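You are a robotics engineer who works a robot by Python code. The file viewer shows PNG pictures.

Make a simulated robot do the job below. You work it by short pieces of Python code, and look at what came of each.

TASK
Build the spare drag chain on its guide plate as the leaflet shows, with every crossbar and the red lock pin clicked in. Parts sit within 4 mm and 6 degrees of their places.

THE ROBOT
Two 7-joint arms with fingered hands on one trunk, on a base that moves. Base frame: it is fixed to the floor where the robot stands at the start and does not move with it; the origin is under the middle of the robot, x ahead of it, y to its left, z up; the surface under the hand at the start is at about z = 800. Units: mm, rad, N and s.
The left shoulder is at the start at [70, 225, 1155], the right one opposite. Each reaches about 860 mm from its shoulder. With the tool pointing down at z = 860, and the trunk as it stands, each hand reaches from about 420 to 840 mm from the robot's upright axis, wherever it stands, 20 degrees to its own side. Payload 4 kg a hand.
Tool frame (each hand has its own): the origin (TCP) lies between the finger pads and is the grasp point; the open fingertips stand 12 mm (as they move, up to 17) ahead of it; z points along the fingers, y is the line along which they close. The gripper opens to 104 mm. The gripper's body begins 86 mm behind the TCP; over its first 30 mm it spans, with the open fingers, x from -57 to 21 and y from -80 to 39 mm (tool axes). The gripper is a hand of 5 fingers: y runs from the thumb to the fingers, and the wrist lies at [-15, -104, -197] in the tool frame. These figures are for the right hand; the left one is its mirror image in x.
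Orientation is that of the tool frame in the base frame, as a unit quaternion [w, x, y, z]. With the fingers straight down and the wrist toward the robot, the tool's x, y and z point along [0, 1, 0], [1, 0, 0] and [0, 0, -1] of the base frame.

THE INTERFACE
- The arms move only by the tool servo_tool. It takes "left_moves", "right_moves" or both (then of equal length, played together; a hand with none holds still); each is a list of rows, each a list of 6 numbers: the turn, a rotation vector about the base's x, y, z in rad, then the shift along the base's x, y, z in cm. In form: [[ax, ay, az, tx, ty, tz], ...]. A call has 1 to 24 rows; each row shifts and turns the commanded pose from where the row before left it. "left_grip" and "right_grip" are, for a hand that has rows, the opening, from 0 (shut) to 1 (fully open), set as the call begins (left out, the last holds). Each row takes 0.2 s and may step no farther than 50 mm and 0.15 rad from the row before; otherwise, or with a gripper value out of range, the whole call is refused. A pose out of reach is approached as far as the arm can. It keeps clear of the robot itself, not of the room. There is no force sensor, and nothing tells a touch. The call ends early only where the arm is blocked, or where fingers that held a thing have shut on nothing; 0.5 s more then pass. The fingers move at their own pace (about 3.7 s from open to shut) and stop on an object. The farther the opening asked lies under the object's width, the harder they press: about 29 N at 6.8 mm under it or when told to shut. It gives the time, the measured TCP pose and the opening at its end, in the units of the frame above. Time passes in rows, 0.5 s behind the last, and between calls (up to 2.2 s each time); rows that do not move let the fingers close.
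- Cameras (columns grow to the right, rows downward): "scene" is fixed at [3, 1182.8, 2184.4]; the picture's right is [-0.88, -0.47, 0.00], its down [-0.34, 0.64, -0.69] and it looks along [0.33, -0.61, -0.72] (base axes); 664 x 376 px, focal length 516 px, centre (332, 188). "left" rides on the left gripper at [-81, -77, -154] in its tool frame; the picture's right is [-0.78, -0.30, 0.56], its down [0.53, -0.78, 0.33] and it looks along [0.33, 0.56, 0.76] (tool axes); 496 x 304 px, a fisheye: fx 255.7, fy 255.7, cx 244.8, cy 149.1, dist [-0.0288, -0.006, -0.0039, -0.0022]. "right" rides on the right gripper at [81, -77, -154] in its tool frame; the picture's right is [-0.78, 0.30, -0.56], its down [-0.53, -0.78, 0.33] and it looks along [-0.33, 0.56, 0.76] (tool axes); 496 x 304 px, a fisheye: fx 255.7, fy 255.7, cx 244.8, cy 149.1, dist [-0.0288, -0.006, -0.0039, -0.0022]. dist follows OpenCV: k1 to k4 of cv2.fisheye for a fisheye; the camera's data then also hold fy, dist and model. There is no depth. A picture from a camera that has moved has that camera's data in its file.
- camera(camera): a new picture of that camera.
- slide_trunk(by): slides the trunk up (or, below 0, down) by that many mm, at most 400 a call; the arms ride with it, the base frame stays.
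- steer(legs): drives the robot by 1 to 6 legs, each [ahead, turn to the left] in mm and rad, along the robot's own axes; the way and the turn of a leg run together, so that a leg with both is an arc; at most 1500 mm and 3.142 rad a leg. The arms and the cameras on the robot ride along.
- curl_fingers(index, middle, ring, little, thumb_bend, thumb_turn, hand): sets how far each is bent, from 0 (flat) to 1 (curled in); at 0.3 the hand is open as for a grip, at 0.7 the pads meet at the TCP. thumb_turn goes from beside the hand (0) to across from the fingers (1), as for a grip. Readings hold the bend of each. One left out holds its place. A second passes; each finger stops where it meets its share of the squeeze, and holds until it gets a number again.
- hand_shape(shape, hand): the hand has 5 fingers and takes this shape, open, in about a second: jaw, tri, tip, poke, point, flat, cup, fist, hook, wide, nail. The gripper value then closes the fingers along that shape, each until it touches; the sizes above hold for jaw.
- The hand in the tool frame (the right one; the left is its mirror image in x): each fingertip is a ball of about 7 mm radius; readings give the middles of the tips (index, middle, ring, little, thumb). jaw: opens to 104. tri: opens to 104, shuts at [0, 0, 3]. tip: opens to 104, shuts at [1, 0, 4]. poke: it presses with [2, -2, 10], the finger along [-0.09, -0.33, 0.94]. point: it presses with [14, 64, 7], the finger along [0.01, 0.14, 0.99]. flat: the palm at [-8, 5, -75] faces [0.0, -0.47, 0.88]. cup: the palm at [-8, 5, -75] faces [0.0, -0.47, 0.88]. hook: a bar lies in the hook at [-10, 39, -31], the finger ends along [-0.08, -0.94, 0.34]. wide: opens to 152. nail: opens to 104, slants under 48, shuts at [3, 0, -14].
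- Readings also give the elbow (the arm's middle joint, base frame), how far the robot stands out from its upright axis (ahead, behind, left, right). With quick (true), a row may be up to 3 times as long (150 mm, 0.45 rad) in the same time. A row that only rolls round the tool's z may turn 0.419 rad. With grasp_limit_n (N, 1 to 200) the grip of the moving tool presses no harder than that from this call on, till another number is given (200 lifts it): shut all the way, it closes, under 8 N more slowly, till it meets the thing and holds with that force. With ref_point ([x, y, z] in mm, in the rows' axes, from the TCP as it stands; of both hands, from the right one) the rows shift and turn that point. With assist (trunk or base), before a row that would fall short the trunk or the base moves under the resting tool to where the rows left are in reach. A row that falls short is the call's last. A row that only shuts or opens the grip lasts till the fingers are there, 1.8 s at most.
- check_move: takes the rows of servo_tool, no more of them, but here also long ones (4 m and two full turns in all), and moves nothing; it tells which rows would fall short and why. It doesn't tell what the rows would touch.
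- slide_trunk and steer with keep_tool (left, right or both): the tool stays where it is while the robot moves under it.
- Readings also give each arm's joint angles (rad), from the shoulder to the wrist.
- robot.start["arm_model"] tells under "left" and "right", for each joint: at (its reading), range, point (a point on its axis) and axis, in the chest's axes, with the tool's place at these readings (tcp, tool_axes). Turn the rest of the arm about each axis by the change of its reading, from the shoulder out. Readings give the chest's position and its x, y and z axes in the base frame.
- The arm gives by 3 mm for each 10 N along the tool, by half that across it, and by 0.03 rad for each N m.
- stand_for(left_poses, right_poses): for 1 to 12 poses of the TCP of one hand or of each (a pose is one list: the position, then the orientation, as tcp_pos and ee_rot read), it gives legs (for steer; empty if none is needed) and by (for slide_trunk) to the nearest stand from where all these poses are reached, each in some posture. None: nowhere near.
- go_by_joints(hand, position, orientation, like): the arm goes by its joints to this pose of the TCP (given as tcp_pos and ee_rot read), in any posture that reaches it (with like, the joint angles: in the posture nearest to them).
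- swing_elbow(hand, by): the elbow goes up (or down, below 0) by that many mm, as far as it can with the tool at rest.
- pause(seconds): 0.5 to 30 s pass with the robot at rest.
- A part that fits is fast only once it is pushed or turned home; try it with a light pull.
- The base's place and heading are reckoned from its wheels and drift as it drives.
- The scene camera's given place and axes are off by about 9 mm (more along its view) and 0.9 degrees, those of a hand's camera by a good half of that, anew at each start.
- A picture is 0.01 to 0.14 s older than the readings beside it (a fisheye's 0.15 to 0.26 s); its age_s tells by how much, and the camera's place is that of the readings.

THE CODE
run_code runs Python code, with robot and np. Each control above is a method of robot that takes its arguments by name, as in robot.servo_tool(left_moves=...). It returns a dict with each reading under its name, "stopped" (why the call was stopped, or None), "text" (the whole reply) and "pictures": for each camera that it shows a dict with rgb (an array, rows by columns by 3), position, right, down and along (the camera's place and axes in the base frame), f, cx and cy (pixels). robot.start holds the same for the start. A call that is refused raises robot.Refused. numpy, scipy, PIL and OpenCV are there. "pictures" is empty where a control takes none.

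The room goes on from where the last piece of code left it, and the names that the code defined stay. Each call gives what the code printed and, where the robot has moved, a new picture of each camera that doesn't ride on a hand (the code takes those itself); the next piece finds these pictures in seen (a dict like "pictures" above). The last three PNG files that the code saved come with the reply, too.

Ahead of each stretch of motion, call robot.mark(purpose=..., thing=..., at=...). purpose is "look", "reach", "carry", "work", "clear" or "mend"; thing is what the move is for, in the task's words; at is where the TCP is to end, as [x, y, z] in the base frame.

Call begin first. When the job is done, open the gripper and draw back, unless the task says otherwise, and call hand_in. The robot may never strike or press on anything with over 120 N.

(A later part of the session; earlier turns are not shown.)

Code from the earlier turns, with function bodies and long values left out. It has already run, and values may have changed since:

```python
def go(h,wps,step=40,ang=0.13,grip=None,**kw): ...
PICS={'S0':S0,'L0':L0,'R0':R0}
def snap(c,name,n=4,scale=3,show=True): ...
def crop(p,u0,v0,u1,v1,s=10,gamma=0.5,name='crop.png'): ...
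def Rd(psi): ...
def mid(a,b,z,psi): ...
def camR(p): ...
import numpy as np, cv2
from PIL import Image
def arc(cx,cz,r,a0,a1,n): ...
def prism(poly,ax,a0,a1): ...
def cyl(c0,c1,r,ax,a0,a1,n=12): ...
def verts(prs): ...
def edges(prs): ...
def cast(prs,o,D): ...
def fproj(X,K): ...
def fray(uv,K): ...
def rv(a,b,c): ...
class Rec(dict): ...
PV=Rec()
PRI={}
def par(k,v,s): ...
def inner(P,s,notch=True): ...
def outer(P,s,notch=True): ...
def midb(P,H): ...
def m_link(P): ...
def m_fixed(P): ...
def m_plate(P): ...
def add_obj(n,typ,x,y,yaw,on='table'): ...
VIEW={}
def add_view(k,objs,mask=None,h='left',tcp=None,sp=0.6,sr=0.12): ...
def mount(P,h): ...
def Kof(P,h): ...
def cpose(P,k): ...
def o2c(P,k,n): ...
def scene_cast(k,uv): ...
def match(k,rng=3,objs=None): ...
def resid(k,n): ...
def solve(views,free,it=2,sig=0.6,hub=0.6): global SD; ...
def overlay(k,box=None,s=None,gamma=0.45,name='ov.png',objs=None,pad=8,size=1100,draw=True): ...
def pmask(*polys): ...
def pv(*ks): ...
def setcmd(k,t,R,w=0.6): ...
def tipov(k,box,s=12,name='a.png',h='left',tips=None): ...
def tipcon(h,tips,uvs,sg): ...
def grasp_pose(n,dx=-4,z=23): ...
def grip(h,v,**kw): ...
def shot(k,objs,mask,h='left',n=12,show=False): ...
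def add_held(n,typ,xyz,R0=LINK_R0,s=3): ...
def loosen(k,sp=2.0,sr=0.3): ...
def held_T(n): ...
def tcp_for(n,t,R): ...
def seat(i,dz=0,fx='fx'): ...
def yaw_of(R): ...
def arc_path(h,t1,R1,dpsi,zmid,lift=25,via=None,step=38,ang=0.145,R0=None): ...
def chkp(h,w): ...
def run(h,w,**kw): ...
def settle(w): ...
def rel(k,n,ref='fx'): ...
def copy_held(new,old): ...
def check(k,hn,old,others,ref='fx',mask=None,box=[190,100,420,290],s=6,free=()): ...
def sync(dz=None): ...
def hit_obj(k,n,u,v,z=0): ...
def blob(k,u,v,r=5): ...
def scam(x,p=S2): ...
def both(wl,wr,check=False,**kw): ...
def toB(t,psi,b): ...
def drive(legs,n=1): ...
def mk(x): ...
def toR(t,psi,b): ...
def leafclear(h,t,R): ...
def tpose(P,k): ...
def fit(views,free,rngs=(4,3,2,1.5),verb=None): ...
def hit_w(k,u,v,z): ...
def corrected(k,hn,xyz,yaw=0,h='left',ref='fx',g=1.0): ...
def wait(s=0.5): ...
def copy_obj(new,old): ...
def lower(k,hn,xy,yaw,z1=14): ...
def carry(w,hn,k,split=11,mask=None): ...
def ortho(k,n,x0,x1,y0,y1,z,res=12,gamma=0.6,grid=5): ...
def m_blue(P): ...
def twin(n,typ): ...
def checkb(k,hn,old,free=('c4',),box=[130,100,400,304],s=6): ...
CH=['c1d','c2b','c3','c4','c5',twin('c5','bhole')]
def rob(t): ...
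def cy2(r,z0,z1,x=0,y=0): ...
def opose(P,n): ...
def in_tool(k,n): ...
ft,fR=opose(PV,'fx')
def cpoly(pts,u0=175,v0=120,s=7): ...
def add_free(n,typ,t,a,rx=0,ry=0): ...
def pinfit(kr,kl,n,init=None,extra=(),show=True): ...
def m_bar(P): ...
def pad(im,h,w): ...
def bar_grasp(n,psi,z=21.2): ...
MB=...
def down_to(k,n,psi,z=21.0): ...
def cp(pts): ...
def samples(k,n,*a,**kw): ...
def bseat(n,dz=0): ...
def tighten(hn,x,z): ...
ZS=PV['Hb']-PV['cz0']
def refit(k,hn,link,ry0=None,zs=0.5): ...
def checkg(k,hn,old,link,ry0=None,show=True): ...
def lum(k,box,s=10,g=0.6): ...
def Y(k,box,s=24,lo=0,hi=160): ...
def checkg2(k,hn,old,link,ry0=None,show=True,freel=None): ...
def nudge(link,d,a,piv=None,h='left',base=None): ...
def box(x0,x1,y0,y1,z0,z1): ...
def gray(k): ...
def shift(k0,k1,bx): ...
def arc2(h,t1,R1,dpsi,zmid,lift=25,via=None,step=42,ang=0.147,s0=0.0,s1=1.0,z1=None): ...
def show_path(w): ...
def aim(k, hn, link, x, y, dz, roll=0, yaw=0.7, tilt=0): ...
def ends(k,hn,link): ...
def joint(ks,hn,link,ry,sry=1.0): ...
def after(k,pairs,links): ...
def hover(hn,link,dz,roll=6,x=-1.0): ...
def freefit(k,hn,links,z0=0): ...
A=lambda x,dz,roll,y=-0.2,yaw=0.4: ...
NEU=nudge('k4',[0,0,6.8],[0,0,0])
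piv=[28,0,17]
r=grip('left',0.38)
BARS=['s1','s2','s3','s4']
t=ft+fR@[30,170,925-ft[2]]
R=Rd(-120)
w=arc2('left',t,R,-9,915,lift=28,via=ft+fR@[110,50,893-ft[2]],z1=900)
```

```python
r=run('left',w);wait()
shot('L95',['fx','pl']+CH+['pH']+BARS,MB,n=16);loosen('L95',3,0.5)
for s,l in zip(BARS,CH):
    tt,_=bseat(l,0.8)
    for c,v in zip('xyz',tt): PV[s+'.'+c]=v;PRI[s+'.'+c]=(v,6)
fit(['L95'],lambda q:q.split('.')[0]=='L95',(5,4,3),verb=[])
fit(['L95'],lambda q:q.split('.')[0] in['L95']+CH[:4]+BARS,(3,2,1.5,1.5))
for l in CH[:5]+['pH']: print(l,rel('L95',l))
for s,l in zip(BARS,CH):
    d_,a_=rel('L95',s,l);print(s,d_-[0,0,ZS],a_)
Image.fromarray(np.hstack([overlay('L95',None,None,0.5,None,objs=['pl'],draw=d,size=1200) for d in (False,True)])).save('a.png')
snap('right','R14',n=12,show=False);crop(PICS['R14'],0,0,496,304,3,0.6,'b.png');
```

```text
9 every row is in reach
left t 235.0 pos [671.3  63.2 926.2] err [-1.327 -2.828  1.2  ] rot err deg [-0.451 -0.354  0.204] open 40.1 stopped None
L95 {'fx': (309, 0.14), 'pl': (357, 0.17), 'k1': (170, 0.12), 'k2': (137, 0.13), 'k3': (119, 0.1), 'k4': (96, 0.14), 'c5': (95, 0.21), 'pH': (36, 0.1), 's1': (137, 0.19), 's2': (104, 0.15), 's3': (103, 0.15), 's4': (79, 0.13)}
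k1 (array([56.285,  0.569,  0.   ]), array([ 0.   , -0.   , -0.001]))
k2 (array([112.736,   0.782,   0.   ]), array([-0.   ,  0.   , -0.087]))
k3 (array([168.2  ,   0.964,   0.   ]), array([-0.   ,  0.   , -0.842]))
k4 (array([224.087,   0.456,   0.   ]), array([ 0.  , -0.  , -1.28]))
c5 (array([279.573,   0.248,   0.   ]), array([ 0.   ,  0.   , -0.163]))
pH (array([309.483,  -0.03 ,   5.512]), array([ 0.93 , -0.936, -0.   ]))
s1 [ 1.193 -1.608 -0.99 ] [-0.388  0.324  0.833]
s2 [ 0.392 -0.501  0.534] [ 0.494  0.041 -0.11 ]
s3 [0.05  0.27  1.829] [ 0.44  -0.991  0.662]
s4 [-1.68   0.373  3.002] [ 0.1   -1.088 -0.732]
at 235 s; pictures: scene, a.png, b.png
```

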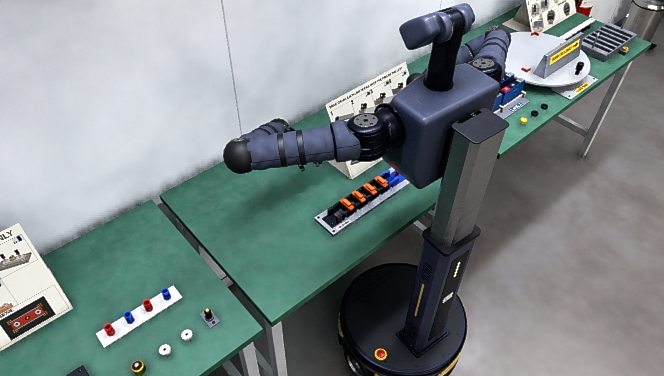

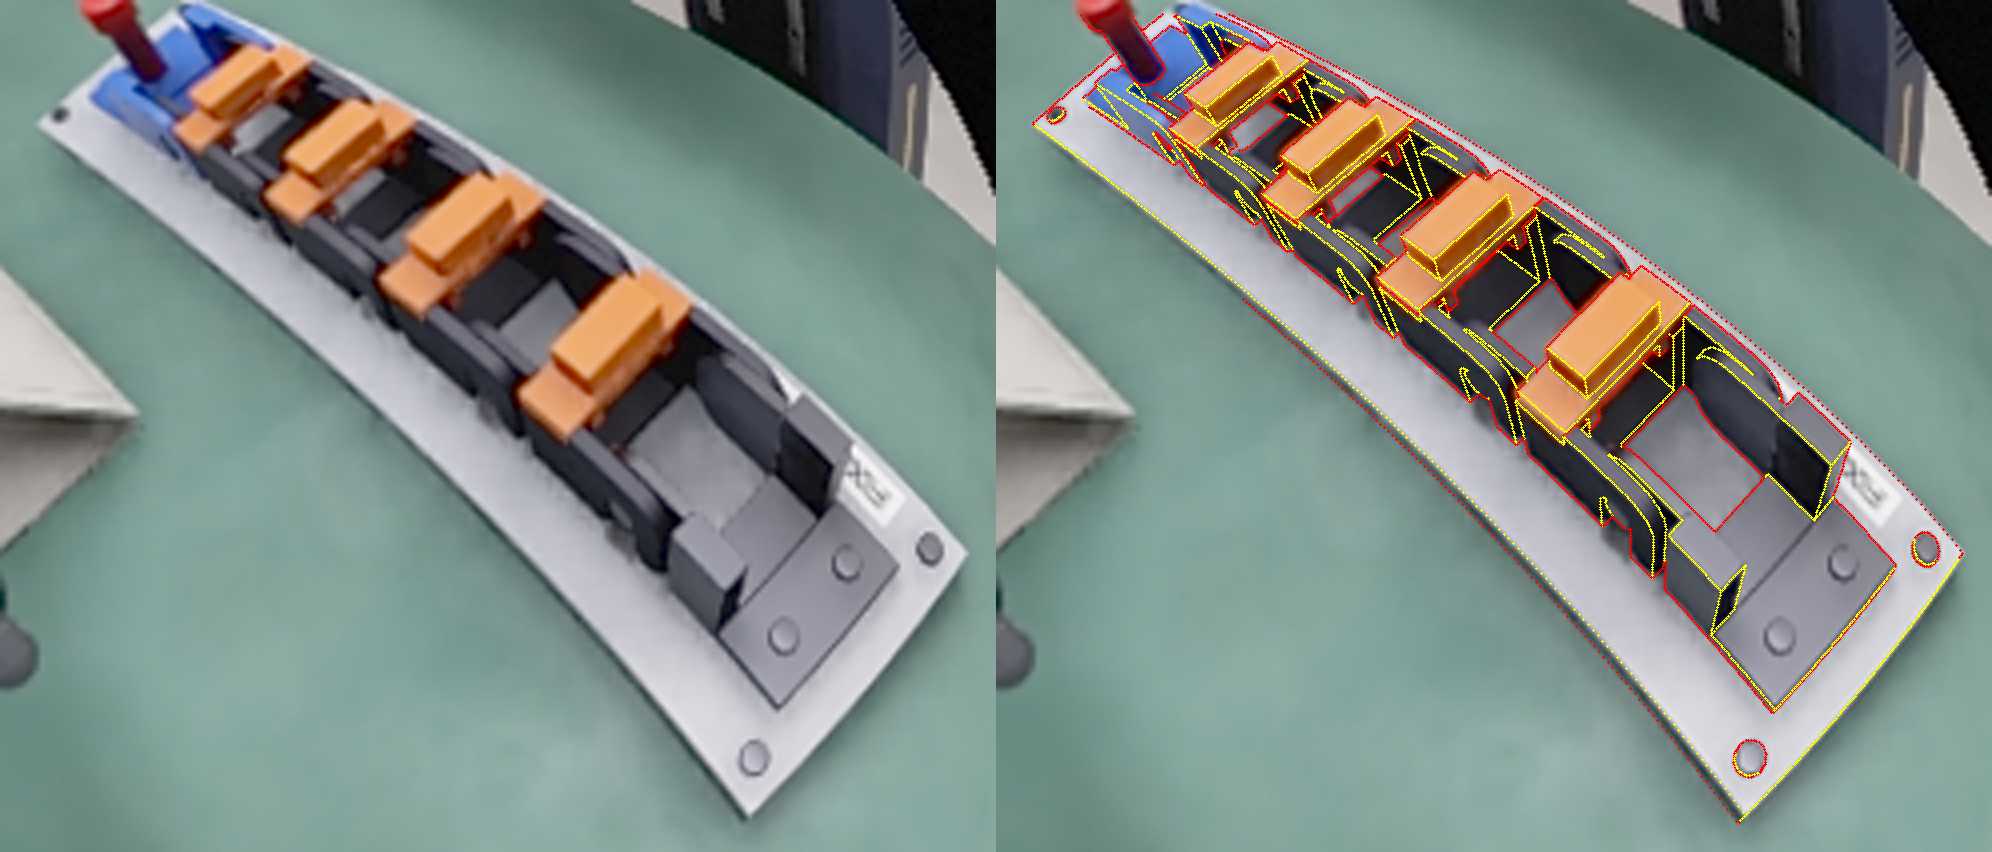

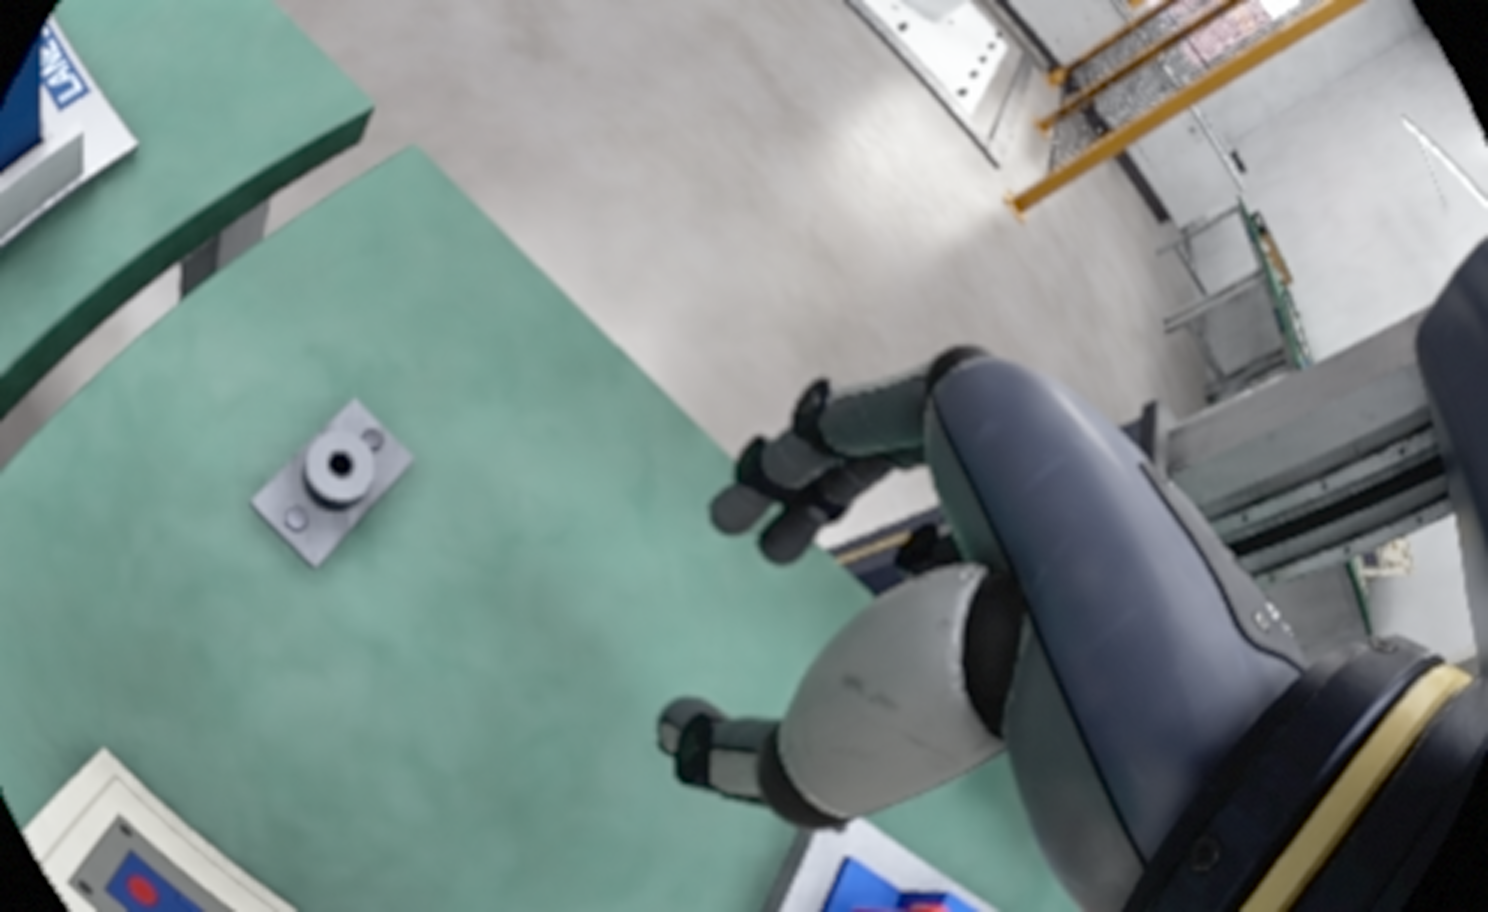

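```python
for k in ('L94','L95'): VIEW[k]['cor']={}
fit(['L94','L95'],lambda q:q.split('.')[0] in('L94','L95','k3','k4','c5','s3','s4','pH'),(3,2,1.5,1.5),verb=['L94','L95'])
for l in ('k3','k4','c5','pH'): print(l,rel('L95',l))
for s,l in (('s3','k3'),('s4','k4')):
    d_,a_=rel('L95',s,l);print(s,d_-[0,0,ZS],a_)
for kk,s,l in (('L75','s1','k1'),('L85','s2','k2')):
    rays=[]
    for k in (kk,'L95'):
        fit([k],lambda q:q.split('.')[0] in(k,s,l),(3,2,1.5,1.5),verb=[])
        t0,R0,_=o2c(PV,k,l);cam=-R0.T@t0;d_,a_=rel(k,s,l);p=d_+rv(*a_)@[0,0,14];u=(p-cam)/np.linalg.norm(p-cam);rays.append((cam,u))
    M=sum(np.eye(3)-np.outer(u,u) for c,u in rays);v=sum((np.eye(3)-np.outer(u,u))@c for c,u in rays)
    print(s,np.linalg.solve(M,v)-[0,0,14+ZS])
print('flush with cheek top would read',PV['Ho']-PV['cz1']-ZS,'; flange top',PV['bt'])
```

```text
L94 {'fx': (21, 0.08), 'pl': (184, 0.23), 'k2': (16, 0.1), 'k3': (130, 0.15), 'k4': (150, 0.22), 'c5': (199, 0.17), 'pH': (44, 0.24), 's3': (138, 0.16), 's4': (164, 0.3)}
L95 {'fx': (312, 0.13), 'pl': (358, 0.14), 'k1': (177, 0.12), 'k2': (135, 0.1), 'k3': (116, 0.1), 'k4': (99, 0.13), 'c5': (93, 0.12), 'pH': (34, 0.14), 's1': (117, 0.16), 's2': (107, 0.14), 's3': (97, 0.21), 's4': (75, 0.23)}
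k3 (array([168.393,   0.997,   0.   ]), array([ 0.   , -0.   , -0.616]))
k4 (array([224.371,   0.379,   0.   ]), array([ 0.   , -0.   , -1.501]))
c5 (array([280.013,  -0.196,   0.   ]), array([ 0.   , -0.   , -0.835]))
pH (array([310.062,  -0.266,   5.844]), array([ 0.422, -1.363, -0.   ]))
s3 [-0.254 -0.105  2.048] [-2.375 -0.832 -0.763]
s4 [-0.427 -0.367  1.598] [-1.149  0.548 -1.646]
s1 [ 0.188 -0.591  0.931]
s2 [ 0.108 -0.214  1.189]
flush with cheek top would read 1.3265373337108777 ; flange top 5.268703628208706
at 235 s; pictures: none, as the robot has not moved
```

```python
for kk,s,l in (('L94','s3','k3'),('L94','s4','k4')):
    rays=[]
    for k in (kk,'L95'):
        fit([k],lambda q:q.split('.')[0] in(k,l),(3,2,1.5),verb=[])
        tt,_=bseat(l,1.0)
        for c,v in zip('xyz',tt): PV[s+'.'+c]=v
        PV[s+'.rx']=PV[s+'.ry']=0.;PV[s+'.a']=PV[l+'.a']
        fit([k],lambda q:q.split('.')[0] in(k,s,l),(2,1.5,1.5),verb=[])
        t0,R0,_=o2c(PV,k,l);cam=-R0.T@t0;d_,a_=rel(k,s,l);p=d_+rv(*a_)@[0,0,14];u=(p-cam)/np.linalg.norm(p-cam);rays.append((cam,u));print(k,s,a_)
    M=sum(np.eye(3)-np.outer(u,u) for c,u in rays);v=sum((np.eye(3)-np.outer(u,u))@c for c,u in rays)
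    print(s,np.linalg.solve(M,v)-[0,0,14+ZS])
Image.fromarray(np.hstack([crop(PICS[k],275,235,335,295,10,0.5,None) for k in ('L75','L85','L94')])).save('a.png')
t0,R0,K_=o2c(PV,'L95','k3');u0=fproj((t0+R0@[-20,0,25])[None],K_)[0].astype(int)
crop(PICS['L95'],u0[0]-70,max(0,u0[1]-50),min(496,u0[0]+90),max(0,u0[1]-50)+125,10,0.55,'b.png');
```

```text
L94 s3 [ 0.134 -0.166 -0.34 ]
L95 s3 [ 0.351 -0.932  0.628]
s3 [-0.217 -0.165  1.444]
L94 s4 [ 0.644  1.275 -0.331]
L95 s4 [ 0.004 -1.103 -0.845]
s4 [-0.275 -0.305  1.574]
at 235 s; pictures: a.png, b.png
```

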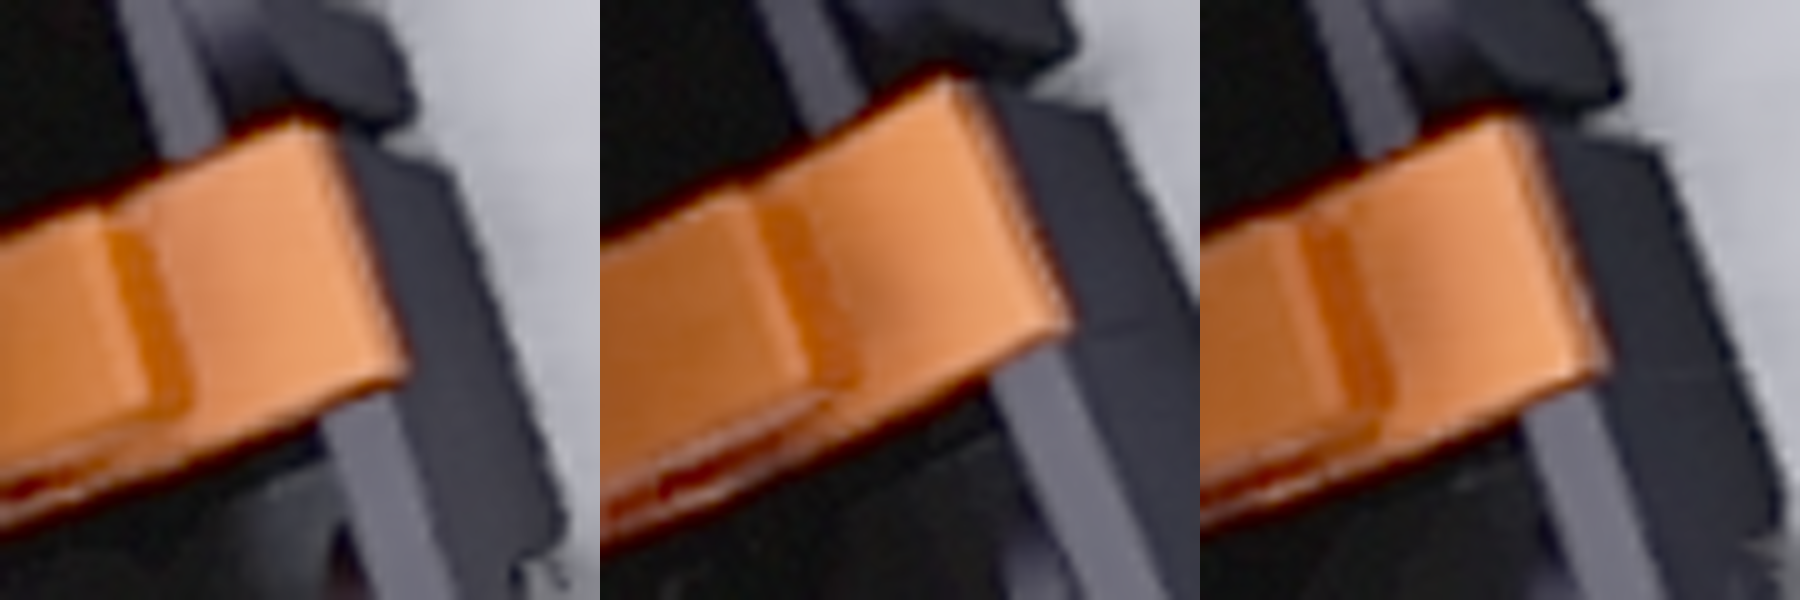

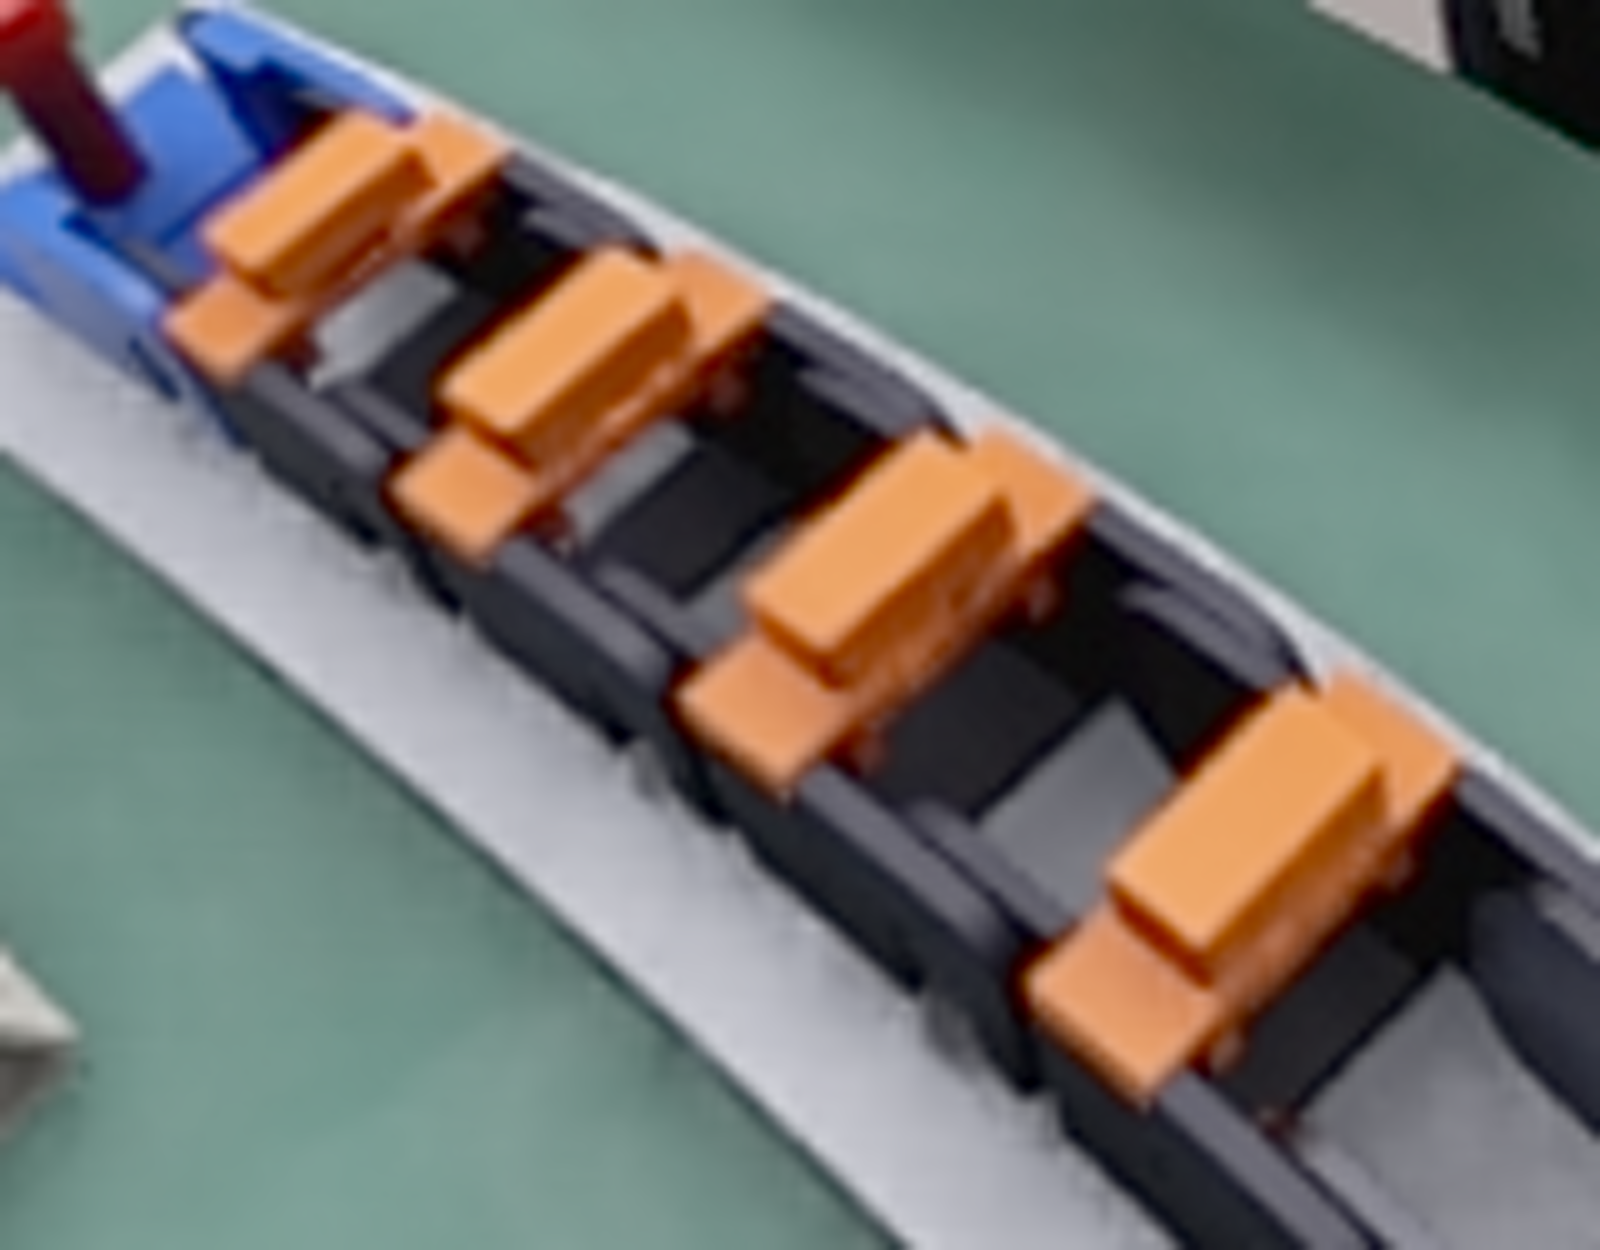

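Request:
hand_in()

```text
Handed in.
```

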